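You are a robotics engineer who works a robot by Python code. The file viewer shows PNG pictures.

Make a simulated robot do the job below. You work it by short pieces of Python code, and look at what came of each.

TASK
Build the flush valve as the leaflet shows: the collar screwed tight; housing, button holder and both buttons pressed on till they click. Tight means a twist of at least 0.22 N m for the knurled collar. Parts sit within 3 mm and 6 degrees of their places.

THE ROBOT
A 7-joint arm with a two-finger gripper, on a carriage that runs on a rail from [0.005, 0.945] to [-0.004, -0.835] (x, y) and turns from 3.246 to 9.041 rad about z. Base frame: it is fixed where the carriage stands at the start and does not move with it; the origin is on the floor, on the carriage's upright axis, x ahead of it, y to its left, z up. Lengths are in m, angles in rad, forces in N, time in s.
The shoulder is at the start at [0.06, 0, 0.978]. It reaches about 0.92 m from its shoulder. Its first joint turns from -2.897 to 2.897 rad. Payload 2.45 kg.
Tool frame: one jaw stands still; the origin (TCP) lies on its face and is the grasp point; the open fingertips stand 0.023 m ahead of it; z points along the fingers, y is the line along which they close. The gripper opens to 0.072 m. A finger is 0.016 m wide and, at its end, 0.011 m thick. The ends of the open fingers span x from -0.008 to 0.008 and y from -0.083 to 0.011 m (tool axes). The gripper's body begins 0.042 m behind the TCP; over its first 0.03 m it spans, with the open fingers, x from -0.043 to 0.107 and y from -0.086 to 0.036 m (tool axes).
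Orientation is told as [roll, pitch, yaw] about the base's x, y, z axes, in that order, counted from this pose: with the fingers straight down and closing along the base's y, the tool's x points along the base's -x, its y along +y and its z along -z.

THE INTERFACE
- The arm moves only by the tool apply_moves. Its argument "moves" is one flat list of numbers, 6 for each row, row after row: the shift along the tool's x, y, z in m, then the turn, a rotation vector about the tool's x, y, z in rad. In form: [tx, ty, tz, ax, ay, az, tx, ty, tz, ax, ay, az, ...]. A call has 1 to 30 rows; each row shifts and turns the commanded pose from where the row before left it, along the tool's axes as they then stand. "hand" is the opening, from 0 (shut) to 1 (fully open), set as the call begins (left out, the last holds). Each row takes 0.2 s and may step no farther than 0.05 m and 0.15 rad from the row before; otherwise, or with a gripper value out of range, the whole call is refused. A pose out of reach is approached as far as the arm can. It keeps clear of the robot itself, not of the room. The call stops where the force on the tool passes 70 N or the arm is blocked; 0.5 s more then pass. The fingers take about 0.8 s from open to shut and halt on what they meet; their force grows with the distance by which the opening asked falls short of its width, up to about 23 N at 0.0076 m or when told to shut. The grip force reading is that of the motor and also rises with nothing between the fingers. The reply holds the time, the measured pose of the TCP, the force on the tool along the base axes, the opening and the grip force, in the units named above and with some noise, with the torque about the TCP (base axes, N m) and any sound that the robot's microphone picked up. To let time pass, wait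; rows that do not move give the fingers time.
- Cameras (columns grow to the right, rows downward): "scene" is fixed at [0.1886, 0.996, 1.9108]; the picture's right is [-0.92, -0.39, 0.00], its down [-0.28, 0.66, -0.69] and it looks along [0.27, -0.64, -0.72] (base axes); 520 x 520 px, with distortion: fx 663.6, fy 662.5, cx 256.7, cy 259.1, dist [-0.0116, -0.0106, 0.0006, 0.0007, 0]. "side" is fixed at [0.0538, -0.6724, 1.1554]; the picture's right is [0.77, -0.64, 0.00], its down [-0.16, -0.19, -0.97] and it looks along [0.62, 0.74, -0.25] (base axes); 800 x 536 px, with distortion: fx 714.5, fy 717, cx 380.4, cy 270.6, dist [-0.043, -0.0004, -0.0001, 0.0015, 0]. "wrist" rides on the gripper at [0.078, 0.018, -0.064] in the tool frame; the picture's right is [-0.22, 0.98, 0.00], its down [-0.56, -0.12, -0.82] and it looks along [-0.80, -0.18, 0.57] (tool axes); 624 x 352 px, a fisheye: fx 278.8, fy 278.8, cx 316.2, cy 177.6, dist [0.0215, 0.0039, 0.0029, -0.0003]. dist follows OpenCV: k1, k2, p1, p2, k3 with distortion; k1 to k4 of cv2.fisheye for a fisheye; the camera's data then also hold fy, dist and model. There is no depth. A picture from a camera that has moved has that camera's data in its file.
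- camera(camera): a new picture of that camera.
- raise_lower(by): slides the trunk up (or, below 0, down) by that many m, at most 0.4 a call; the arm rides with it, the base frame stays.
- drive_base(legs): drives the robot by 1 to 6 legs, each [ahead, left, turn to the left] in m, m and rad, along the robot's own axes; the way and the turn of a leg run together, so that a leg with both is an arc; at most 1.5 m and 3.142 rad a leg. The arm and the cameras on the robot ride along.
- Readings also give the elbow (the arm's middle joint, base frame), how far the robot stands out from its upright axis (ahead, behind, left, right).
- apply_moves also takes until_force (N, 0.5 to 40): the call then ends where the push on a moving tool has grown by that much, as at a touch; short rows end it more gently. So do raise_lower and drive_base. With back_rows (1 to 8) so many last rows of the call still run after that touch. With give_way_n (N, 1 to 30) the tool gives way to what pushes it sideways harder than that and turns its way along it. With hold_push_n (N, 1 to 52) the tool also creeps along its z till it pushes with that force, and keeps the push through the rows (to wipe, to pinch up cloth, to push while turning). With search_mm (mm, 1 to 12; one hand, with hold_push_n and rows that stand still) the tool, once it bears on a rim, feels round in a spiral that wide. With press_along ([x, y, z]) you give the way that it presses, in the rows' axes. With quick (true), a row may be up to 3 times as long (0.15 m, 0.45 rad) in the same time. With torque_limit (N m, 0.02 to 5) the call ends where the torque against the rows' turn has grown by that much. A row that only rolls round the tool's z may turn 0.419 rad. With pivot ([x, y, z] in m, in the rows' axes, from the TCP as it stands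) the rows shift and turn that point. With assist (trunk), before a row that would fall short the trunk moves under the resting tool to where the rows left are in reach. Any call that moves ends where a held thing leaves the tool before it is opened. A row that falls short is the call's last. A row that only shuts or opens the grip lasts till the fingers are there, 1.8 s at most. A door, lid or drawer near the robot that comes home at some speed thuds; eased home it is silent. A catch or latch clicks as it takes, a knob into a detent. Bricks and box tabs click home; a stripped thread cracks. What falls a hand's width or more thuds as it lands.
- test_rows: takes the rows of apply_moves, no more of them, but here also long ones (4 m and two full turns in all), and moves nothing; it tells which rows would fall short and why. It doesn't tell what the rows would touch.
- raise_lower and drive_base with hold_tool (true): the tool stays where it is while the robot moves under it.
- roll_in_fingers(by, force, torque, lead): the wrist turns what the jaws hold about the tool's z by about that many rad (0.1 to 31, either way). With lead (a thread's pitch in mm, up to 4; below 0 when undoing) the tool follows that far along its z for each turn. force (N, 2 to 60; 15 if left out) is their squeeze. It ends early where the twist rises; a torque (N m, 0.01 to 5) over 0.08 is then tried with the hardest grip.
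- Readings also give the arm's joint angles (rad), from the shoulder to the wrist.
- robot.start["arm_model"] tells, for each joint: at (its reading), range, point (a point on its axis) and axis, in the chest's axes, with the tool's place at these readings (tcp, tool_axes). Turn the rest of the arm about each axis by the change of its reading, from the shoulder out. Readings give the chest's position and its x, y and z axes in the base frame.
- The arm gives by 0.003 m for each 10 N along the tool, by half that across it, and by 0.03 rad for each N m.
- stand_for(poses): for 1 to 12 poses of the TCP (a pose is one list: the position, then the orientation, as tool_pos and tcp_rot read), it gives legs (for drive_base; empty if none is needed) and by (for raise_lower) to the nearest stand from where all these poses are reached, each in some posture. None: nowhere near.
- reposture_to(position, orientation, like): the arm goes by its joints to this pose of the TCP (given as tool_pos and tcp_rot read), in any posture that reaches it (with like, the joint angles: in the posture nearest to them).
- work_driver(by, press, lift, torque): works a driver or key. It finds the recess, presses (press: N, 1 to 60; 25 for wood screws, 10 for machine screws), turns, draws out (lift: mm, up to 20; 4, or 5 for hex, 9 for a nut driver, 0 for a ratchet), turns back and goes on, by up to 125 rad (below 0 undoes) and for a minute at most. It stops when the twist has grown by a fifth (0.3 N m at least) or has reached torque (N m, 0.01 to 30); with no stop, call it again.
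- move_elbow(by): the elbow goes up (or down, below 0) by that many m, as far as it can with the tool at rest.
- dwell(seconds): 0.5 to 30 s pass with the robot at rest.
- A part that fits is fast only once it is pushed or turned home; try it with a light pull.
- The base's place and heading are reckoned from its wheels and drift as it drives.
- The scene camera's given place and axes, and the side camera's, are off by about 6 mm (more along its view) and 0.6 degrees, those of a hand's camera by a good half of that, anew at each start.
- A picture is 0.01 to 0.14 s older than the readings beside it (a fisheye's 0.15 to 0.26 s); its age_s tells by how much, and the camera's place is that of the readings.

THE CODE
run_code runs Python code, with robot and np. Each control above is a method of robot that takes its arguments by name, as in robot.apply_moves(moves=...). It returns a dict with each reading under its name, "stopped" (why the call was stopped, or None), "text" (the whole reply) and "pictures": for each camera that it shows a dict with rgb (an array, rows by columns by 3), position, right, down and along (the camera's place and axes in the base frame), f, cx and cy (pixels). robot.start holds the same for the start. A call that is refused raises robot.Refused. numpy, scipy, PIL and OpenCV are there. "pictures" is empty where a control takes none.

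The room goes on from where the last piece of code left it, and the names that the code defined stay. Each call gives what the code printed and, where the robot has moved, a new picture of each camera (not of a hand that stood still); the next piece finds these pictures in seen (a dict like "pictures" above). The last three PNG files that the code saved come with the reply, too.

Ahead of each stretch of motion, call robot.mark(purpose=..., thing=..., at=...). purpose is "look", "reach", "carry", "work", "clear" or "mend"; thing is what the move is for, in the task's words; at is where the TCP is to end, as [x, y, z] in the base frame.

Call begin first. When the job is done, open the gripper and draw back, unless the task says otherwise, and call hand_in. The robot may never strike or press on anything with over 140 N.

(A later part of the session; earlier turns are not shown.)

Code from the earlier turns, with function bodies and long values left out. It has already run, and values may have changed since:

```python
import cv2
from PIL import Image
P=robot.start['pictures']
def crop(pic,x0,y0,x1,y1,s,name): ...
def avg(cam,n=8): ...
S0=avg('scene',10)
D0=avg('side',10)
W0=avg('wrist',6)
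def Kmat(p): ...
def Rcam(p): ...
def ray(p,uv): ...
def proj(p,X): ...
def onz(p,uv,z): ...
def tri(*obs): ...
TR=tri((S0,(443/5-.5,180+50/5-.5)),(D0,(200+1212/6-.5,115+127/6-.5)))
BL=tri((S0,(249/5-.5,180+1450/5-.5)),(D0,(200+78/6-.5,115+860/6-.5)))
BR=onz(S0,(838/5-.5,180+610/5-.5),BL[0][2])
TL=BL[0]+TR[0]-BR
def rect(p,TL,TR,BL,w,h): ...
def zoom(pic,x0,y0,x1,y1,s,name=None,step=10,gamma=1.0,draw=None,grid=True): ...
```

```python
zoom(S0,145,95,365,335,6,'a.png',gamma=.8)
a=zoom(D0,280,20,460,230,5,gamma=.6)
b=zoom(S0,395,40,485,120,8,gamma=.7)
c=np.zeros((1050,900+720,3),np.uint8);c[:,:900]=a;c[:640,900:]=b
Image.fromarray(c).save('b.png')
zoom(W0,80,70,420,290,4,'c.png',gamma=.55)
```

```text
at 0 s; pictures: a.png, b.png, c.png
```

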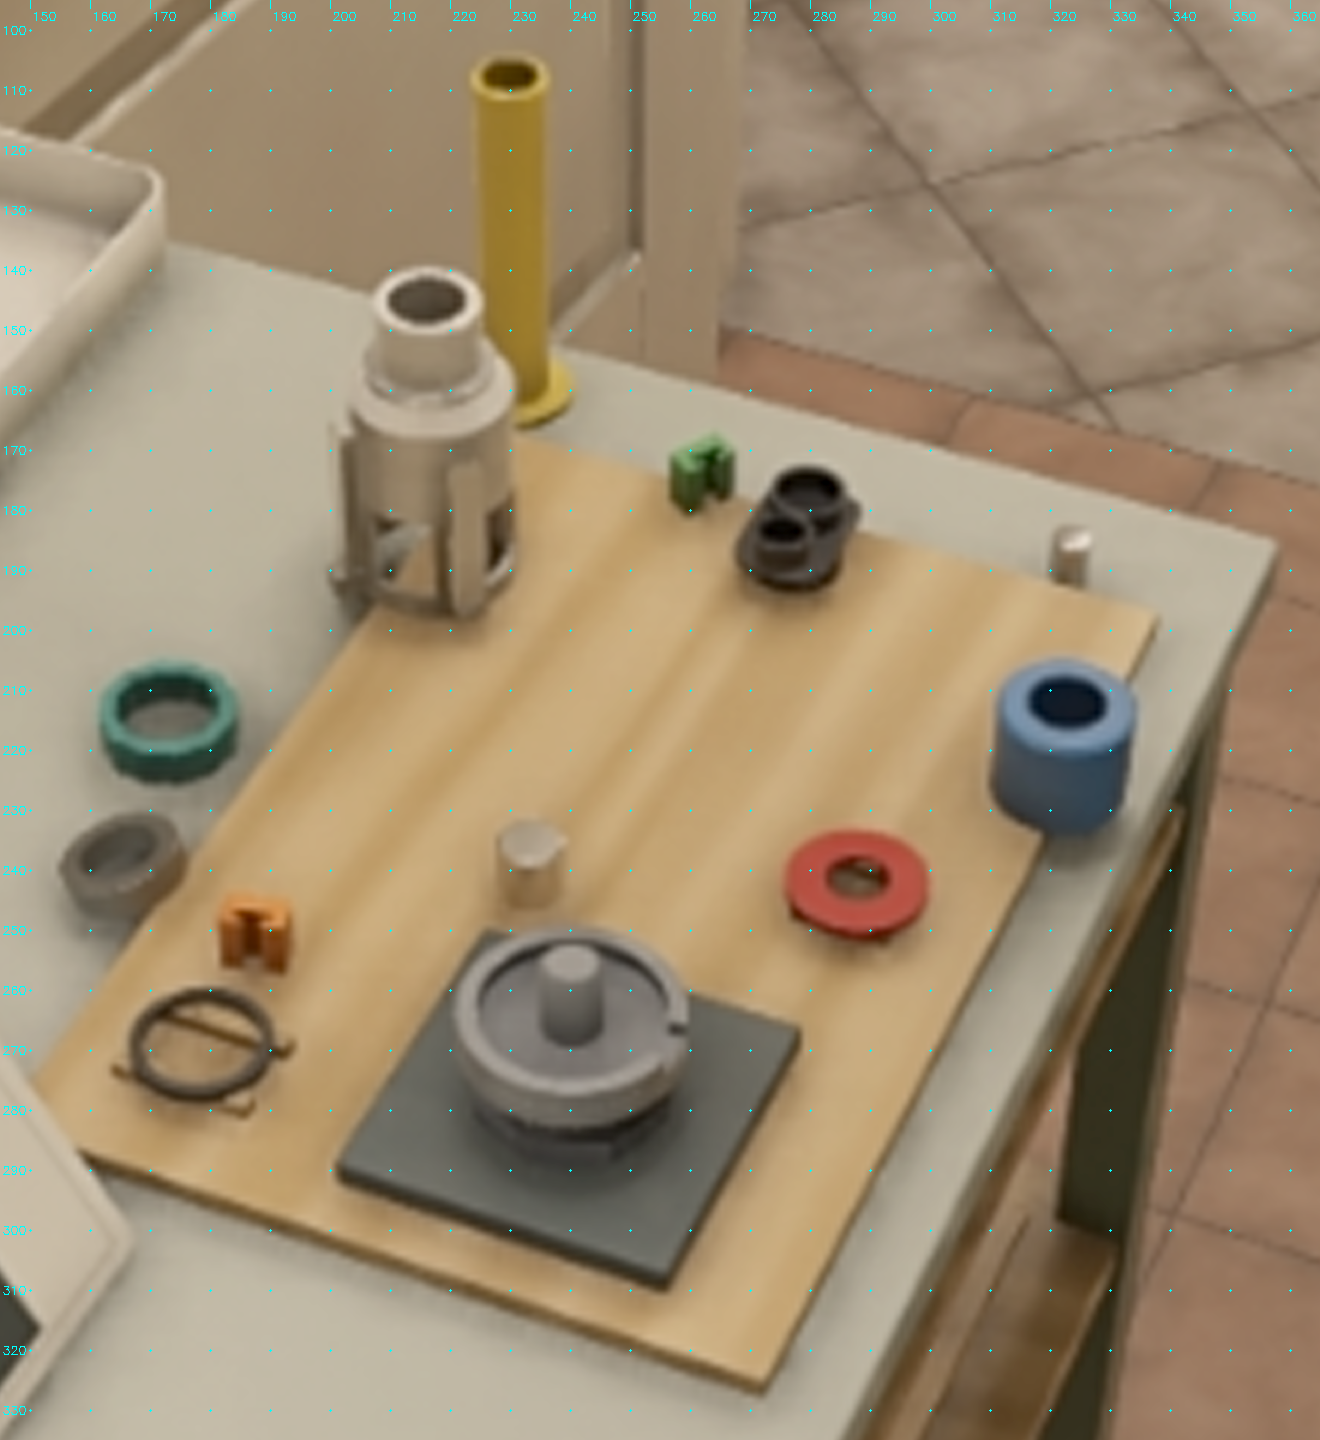

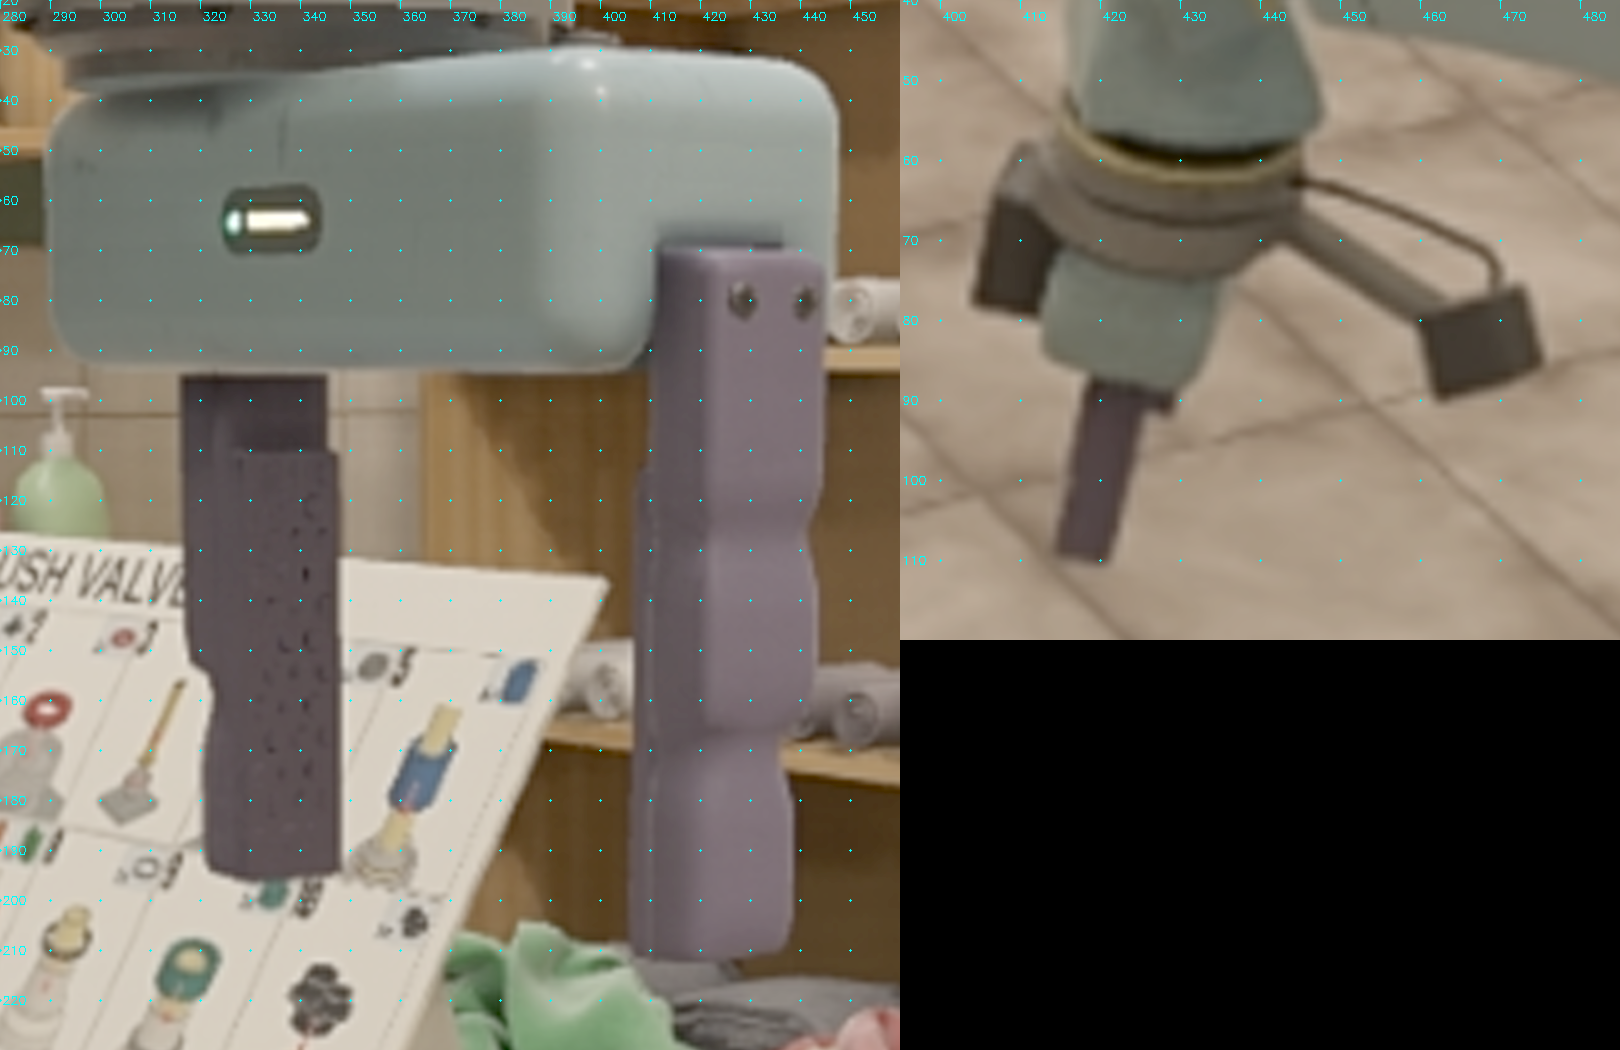

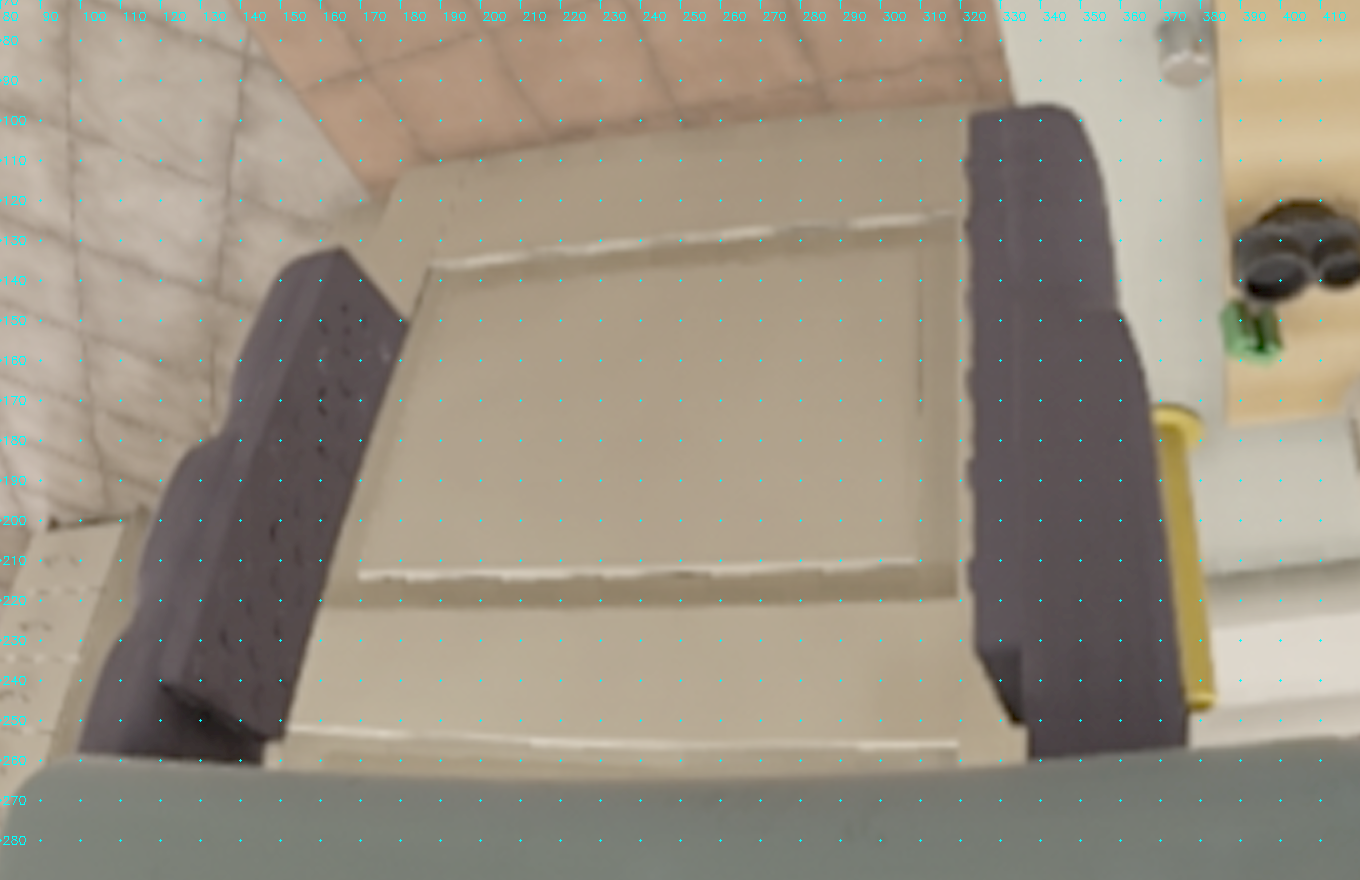

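```python
zoom(D0,295,290,515,475,7,'a.png',gamma=.8)
zoom(S0,190,130,300,210,14,'b.png',gamma=.8)
zoom(S0,145,195,275,300,12,'c.png',gamma=.8)
```

```text
at 0 s; pictures: a.png, b.png, c.png
```

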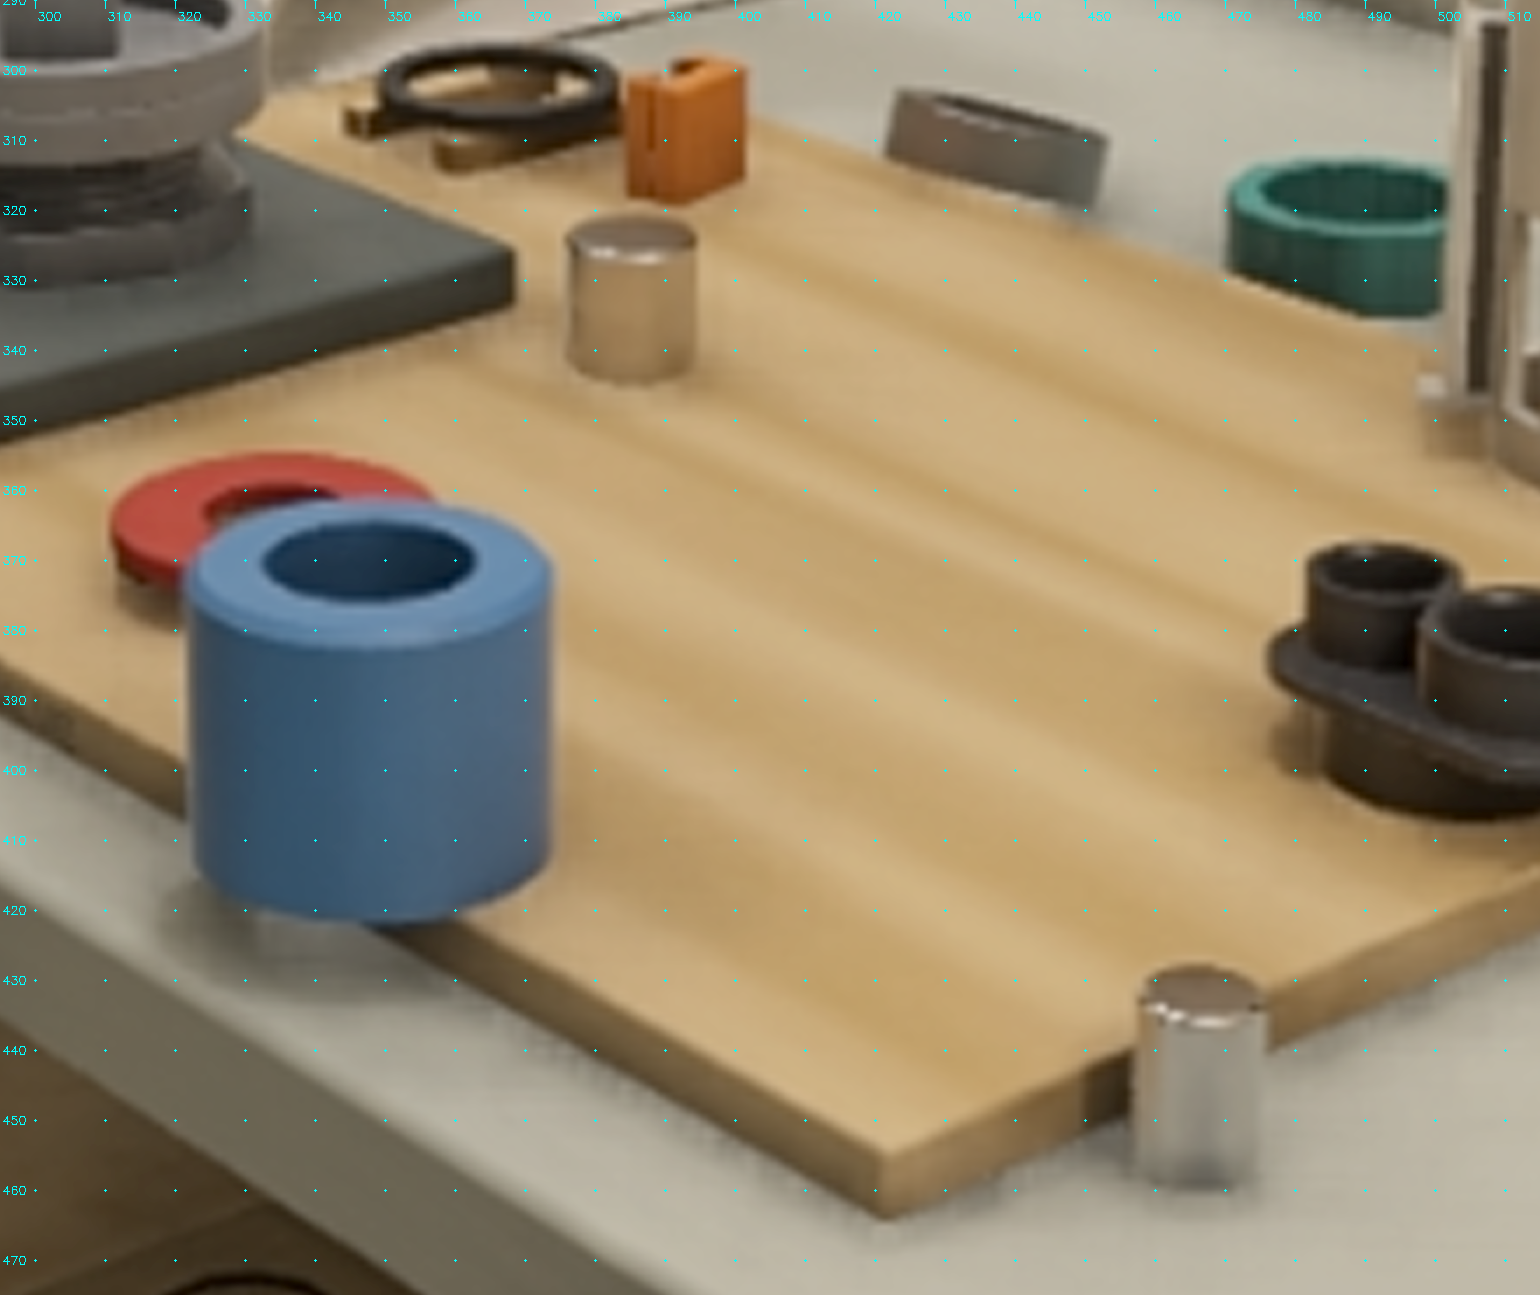

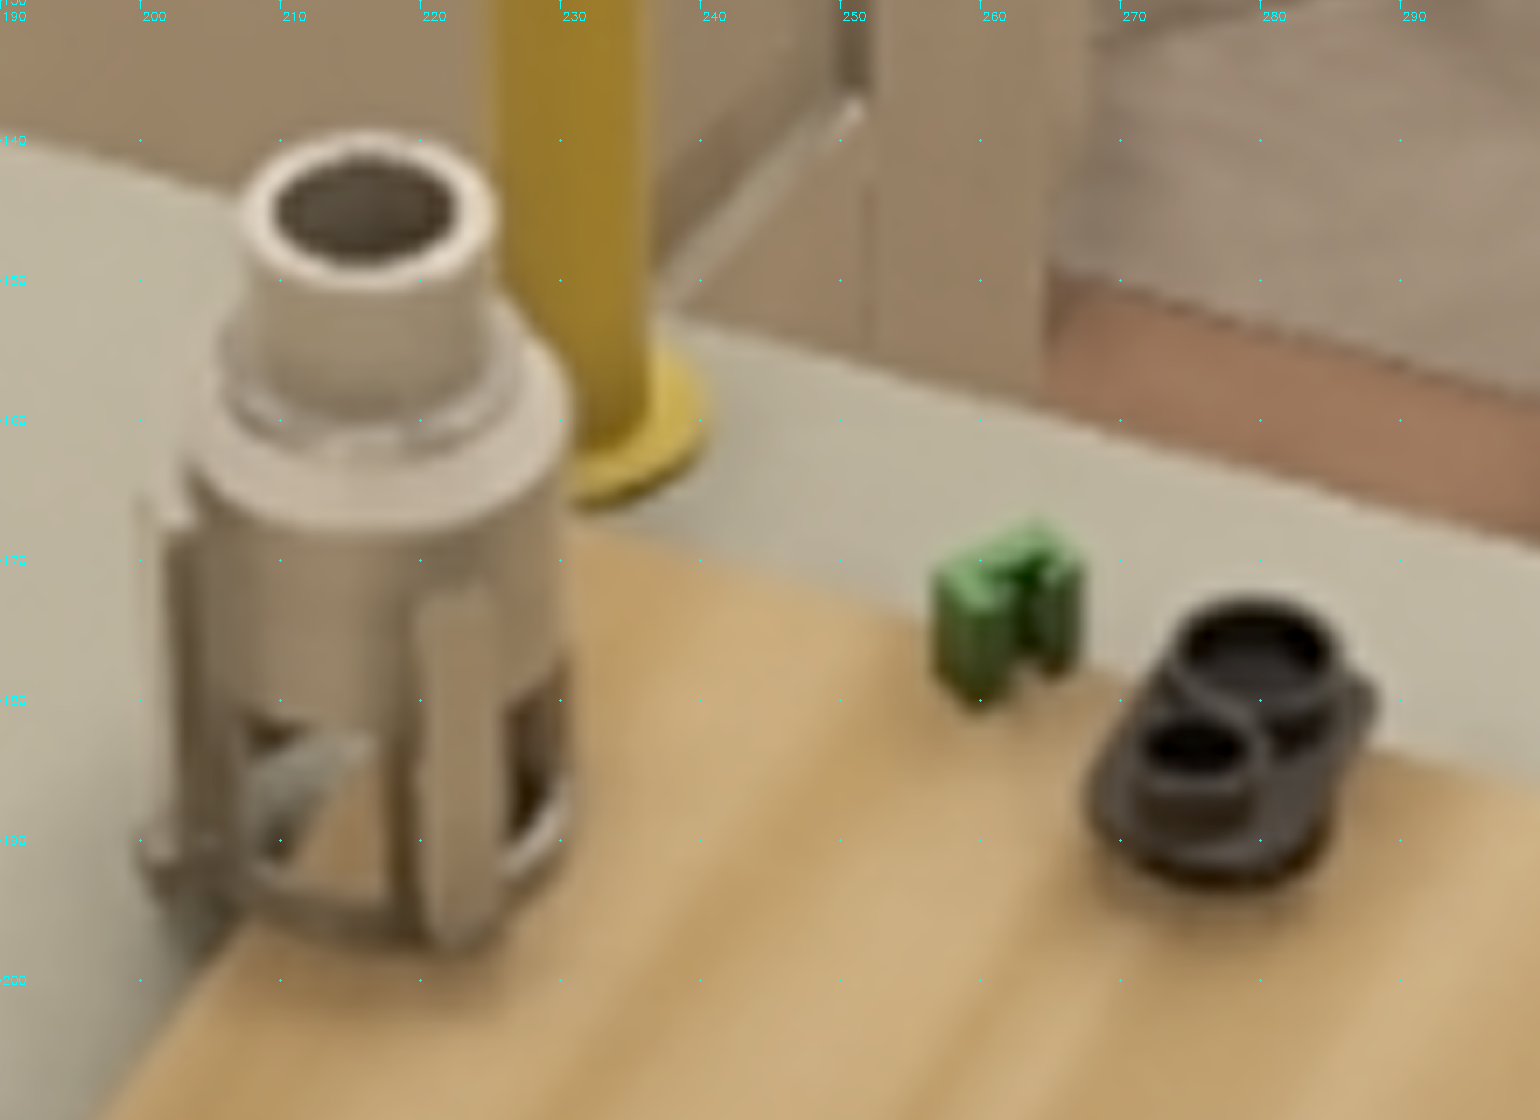

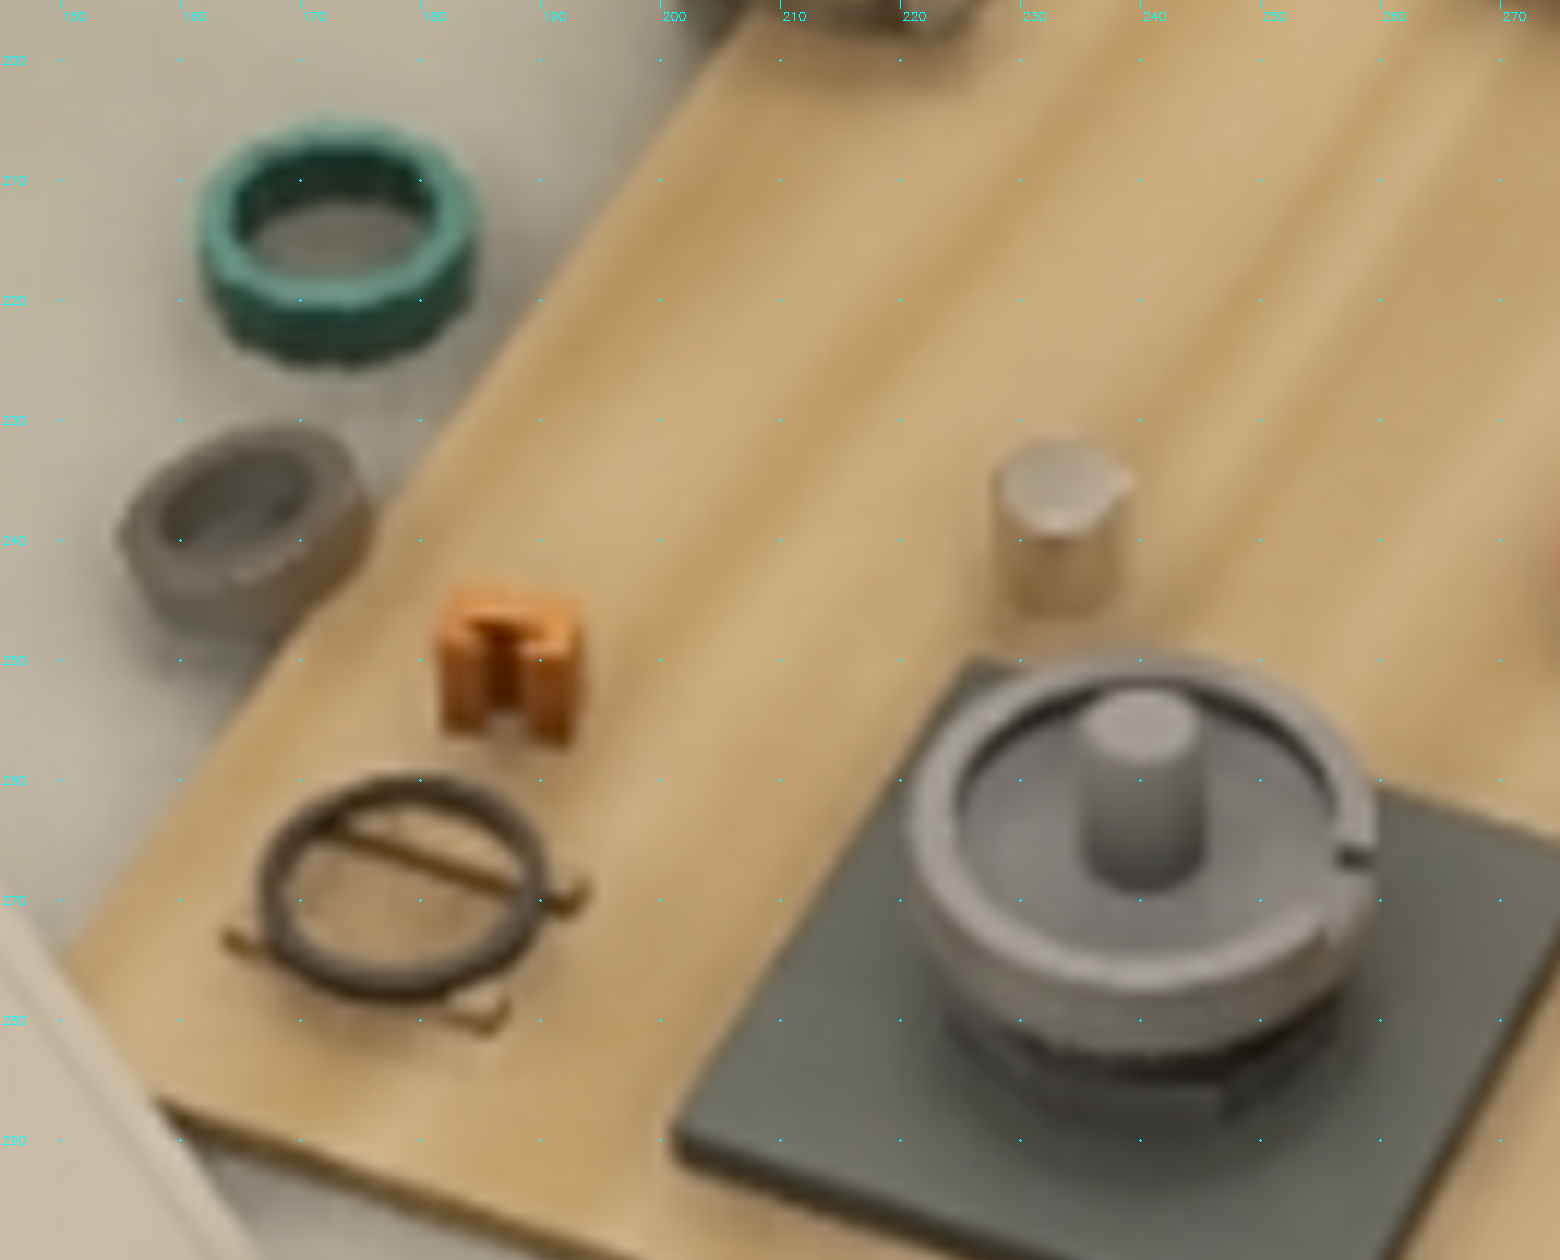

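```python
r=robot.camera(camera='wrist')
print(r.keys()); print(r['text'])
for i in range(6):
    r=robot.camera(camera='wrist'); p=r['pictures']['wrist']
    print(r.get('tool_pos'),r.get('tcp_rot'),p['position'],p['right'],p['along'])
print([m for m in dir(robot) if not m.startswith('_')])
print(robot.test_rows(moves=[0,0,0,0,0,0]))
```

```text
dict_keys(['stopped', 'text', 'taken', 'pictures'])
taken
None None [ 0.2523 -0.2908  1.1779] [0.2181 0.976  0.0011] [ 0.7992 -0.1779 -0.5741]
None None [ 0.2523 -0.2908  1.1779] [0.2181 0.976  0.0011] [ 0.7992 -0.1779 -0.5741]
None None [ 0.2523 -0.2908  1.1779] [0.2181 0.976  0.0011] [ 0.7992 -0.1779 -0.5741]
None None [ 0.2523 -0.2908  1.1779] [0.2181 0.976  0.0011] [ 0.7992 -0.1779 -0.5741]
None None [ 0.2523 -0.2908  1.1779] [0.2181 0.976  0.0011] [ 0.7992 -0.1779 -0.5741]
None None [ 0.2523 -0.2908  1.1779] [0.2181 0.976  0.0011] [ 0.7992 -0.1779 -0.5741]
['Refused', 'start']
{'stopped': None, 'text': 'every row is in reach', 'every row is in reach': '', 'pictures': {}}
at 0 s; pictures: scene, wrist, side
```

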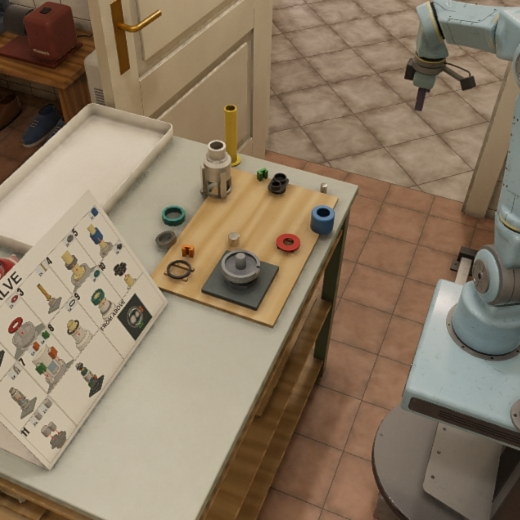

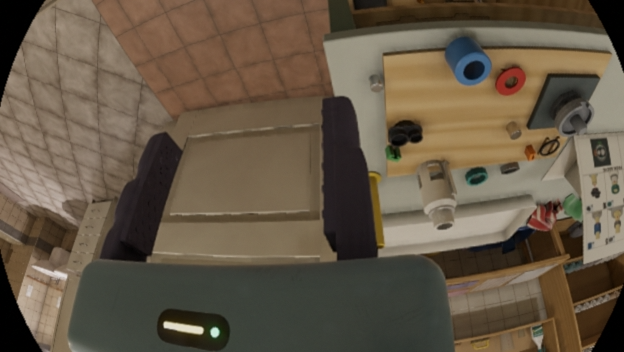

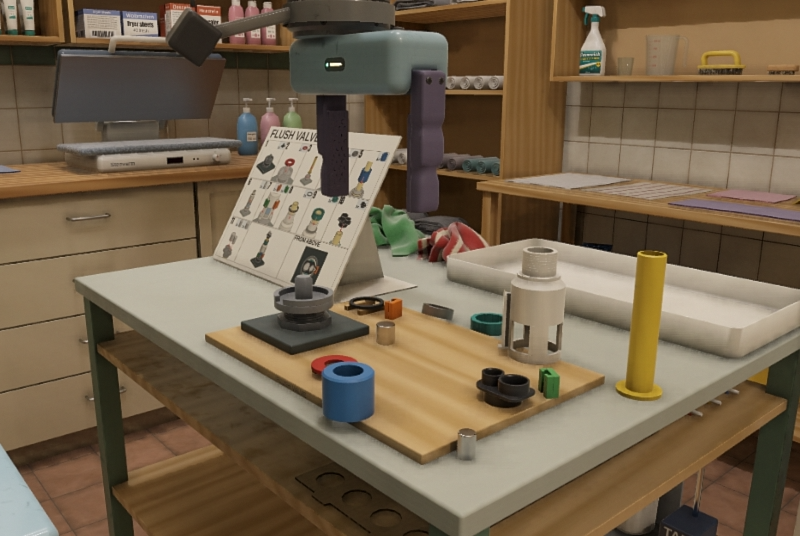

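```python
from scipy.spatial.transform import Rotation as Ro
from scipy.optimize import least_squares
np.set_printoptions(precision=4,suppress=True,linewidth=160)
RD=np.diag([-1.,1,-1])
def Rtool(rpy): return Ro.from_euler('xyz',rpy).as_matrix()@RD
def rpy_of(R): return Ro.from_matrix(R@RD).as_euler('xyz')
# given wrist camera in tool frame
Rt0=np.array(robot.start['arm_model']['tool_axes']).T; u,s,vt=np.linalg.svd(Rt0);Rt0=u@vt
pt0=np.array([0.3310,-0.3085,1.1140])
CT_R=Rcam(W0)@Rt0   # rows: camera axes in tool frame
CT_p=Rt0.T@(W0['position']-pt0)
print(CT_R,CT_p)
def toolpose(w):
    R=Rcam(w).T@CT_R; return np.array(w['position'])-R@CT_p,R
def corr(p,c):
    q=dict(p);R=Rcam(p)
    q['position']=np.array(p['position'])+R.T@c[:3]
    R2=Ro.from_rotvec(c[3:6]).as_matrix().T@R
    q['right'],q['down'],q['along']=R2; return q
shots={'S0':('scene',S0,W0),'D0':('side',D0,W0),'W0':('wrist',W0,W0)}
obs={
'Bnr':dict(D0=(421.9,455.0),S0=(338.0,197.7),W0=(382.8,55.2)),
'Bnl':dict(D0=(204.7,334.1),S0=(272.2,325.2),W0=(612,53.6)),
'Bfr':dict(D0=(604.3,376.0),W0=(387,176.4)),
'Pnr':dict(D0=(291.9,346.4),S0=(278.7,266.5),W0=(550.2,76.6)),
'Pnl':dict(D0=(240.7,321.9),S0=(256,307.5),W0=(600,77.4)),
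'Pfr':dict(D0=(368.6,325.9),S0=(226,249.6),W0=(529.4,128.8)),
'spig':dict(D0=(303.3,275.9),S0=(240,255.4),W0=(582,129.6)),
'float':dict(D0=(347.9,370.1),S0=(322.8,212.2),W0=(473.6,69.6)),
'seal':dict(D0=(334.4,363.3),S0=(287.8,241.7),W0=(510.8,81.4)),
'hous':dict(D0=(540,249.5),S0=(216.1,145),W0=(444.2,225.6)),
'tube':dict(D0=(651.8,253),S0=(230.2,107.5)),
'bigb':dict(D0=(385.1,323.7),S0=(233.3,235.5),W0=(515.8,134.4)),
'smallb':dict(D0=(466.9,431.9),S0=(323.7,185.2),W0=(376.2,87.2)),
'collar':dict(D0=(489,318),S0=(173.1,212.7),W0=(476.8,178.4)),
'hbig':dict(D0=(513.5,379.7),S0=(279.7,176.6),W0=(398.8,140)),
'hsmall':dict(D0=(492.7,371.3),S0=(275.4,183.6),W0=(415.2,138)),
'LTR':dict(S0=(88.1,189.5),D0=(401.8,135.6)),
'LBL':dict(S0=(49.3,469.5),D0=(212.5,257.8)),
}
tobs=[((-.008,0,.023),'D0',(348.4,194.4),1),((.008,-.072,.023),'D0',(406,210.6),1),
((.008,0,.023),'W0',(322.5,99),1),((.008,-.072,.023),'W0',(165.7,131.7),1),((-.008,-.072,.023),'W0',(182,150.5),1),((0,.009,.023),'S0',(417.9,110),1)]
CI={'scene':0,'side':6,'wrist':12}
def BA():
    names=list(obs)
    X0=np.array([tri(*[(shots[s][1],uv) for s,uv in obs[n].items()])[0] for n in names])
    def f(x):
        C={s:corr(v[1],x[CI[v[0]]:CI[v[0]]+6]) for s,v in shots.items()}
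        X=dict(zip(names,x[18:].reshape(-1,3)));r=[]
        for n in names:
            for s,uv in obs[n].items(): r+=list((proj(C[s],X[n])-uv)/0.4)
        for t,s,uv,sg in tobs:
            p,R=toolpose(shots[s][2]); r+=list((proj(C[s],p+R@np.array(t))-uv)/sg)
        for k,m in (('scene',1),('side',1),('wrist',.55)):
            r+=list(x[CI[k]:CI[k]+6]/(m*np.array([.005,.005,.009,.008,.008,.008])))
        for a,b in (('Bnr','Bnl'),('Bnr','Bfr'),('Pnr','Pnl'),('Pnr','Pfr')): r.append((X[a][2]-X[b][2])/.0002)
        return np.array(r)
    sol=least_squares(f,np.r_[np.zeros(18),X0.ravel()],loss='soft_l1')
    return sol,dict(zip(names,sol.x[18:].reshape(-1,3)))
sol,X=BA()
print(sol.x[:18].reshape(3,6));print(np.round(sol.fun,1))
for n in X: print(n,X[n])
cov=np.linalg.inv(sol.jac.T@sol.jac);print(np.sqrt(np.diag(cov))[:42].reshape(-1,6))
```

```text
[[-0.2177  0.976  -0.0013]
 [-0.5603 -0.126  -0.8186]
 [-0.7992 -0.1775  0.5743]] [ 0.0787  0.0177 -0.0639]
[[-0.0002 -0.0049  0.0033 -0.0038  0.0131 -0.0047]
 [ 0.0008 -0.0004 -0.0091  0.0012  0.01   -0.0035]
 [-0.0038 -0.0006  0.0082 -0.0076  0.0013 -0.0079]]
[ 0.   0.4 -0.  -0.4  0.4  0.1  0.4 -0.7 -0.   0.4 -0.3 -1.2  0.1 -0.8 -0.3 -0.8 -0.9  0.2 -0.6 -1.4 -0.2  0.3 -0.3 -0.9 -0.3 -0.5 -0.3 -0.4 -0.1 -0.1 -0.4
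  1.2 -3.5 -0.4  0.1  0.7  0.5  0.3  0.5  1.8  0.3  0.   0.1 -0.1  0.3 -0.2  0.1  0.   0.1  0.1  0.1  0.  -0.2  0.4  0.1  0.3 -0.1  1.4  0.1 -0.1  0.1  0.3
  0.1 -0.1  0.1  0.2 -0.1 -0.  -0.3  0.4 -0.2 -1.1  0.1  0.3  0.4 -0.1  0.4  0.7  0.3  0.3  0.3 -0.3  0.2  0.5  0.1 -0.3  0.3  0.2  0.4  0.   0.6  0.2 -0.3
 -1.7 -0.6  0.7  0.1  0.1  0.1 -0.1  1.  -0.3 -1.1 -0.  -1.2 -0.6 -0.2 -0.4  1.6  2.3 -0.7  0.1 -0.  -1.   0.4 -0.5  1.6 -0.6  0.2 -0.1 -1.   0.1  1.2 -0.4
 -1.4 -0.2  1.7 -1.7  0.3 -1.8 -0.   0.1  0.2 -0.3]
Bnr [ 0.4697 -0.2487  0.8298]
Bnl [0.4727 0.1896 0.8298]
Bfr [ 0.7692 -0.2506  0.8298]
Pnr [0.5173 0.0398 0.8436]
Pnl [0.5178 0.1687 0.8435]
Pfr [0.6443 0.0406 0.8436]
spig [0.5812 0.1039 0.9116]
float [ 0.4743 -0.1317  0.8765]
seal [ 0.5251 -0.04    0.8433]
hous [ 0.7552 -0.1557  0.969 ]
tube [ 0.7786 -0.29    0.9853]
bigb [0.6422 0.0033 0.8568]
smallb [ 0.5137 -0.2638  0.8449]
collar [ 0.8144 -0.0294  0.8374]
hbig [ 0.6197 -0.2326  0.8595]
hsmall [ 0.6197 -0.2034  0.8598]
LTR [0.8529 0.2082 1.0844]
LBL [0.7152 0.6315 0.8218]
[[0.0046 0.0054 0.0089 0.0033 0.0031 0.0043]
 [0.0018 0.0013 0.0031 0.0028 0.0039 0.0025]
 [0.0008 0.0006 0.0011 0.0035 0.0035 0.003 ]
 [0.0016 0.0011 0.0021 0.0025 0.0033 0.0021]
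 [0.004  0.002  0.0021 0.0023 0.0025 0.0021]
 [0.0025 0.0032 0.0021 0.0029 0.0027 0.0021]
 [0.0025 0.0029 0.0019 0.0017 0.0016 0.0017]]
at 0 s; pictures: none, as the robot has not moved
```

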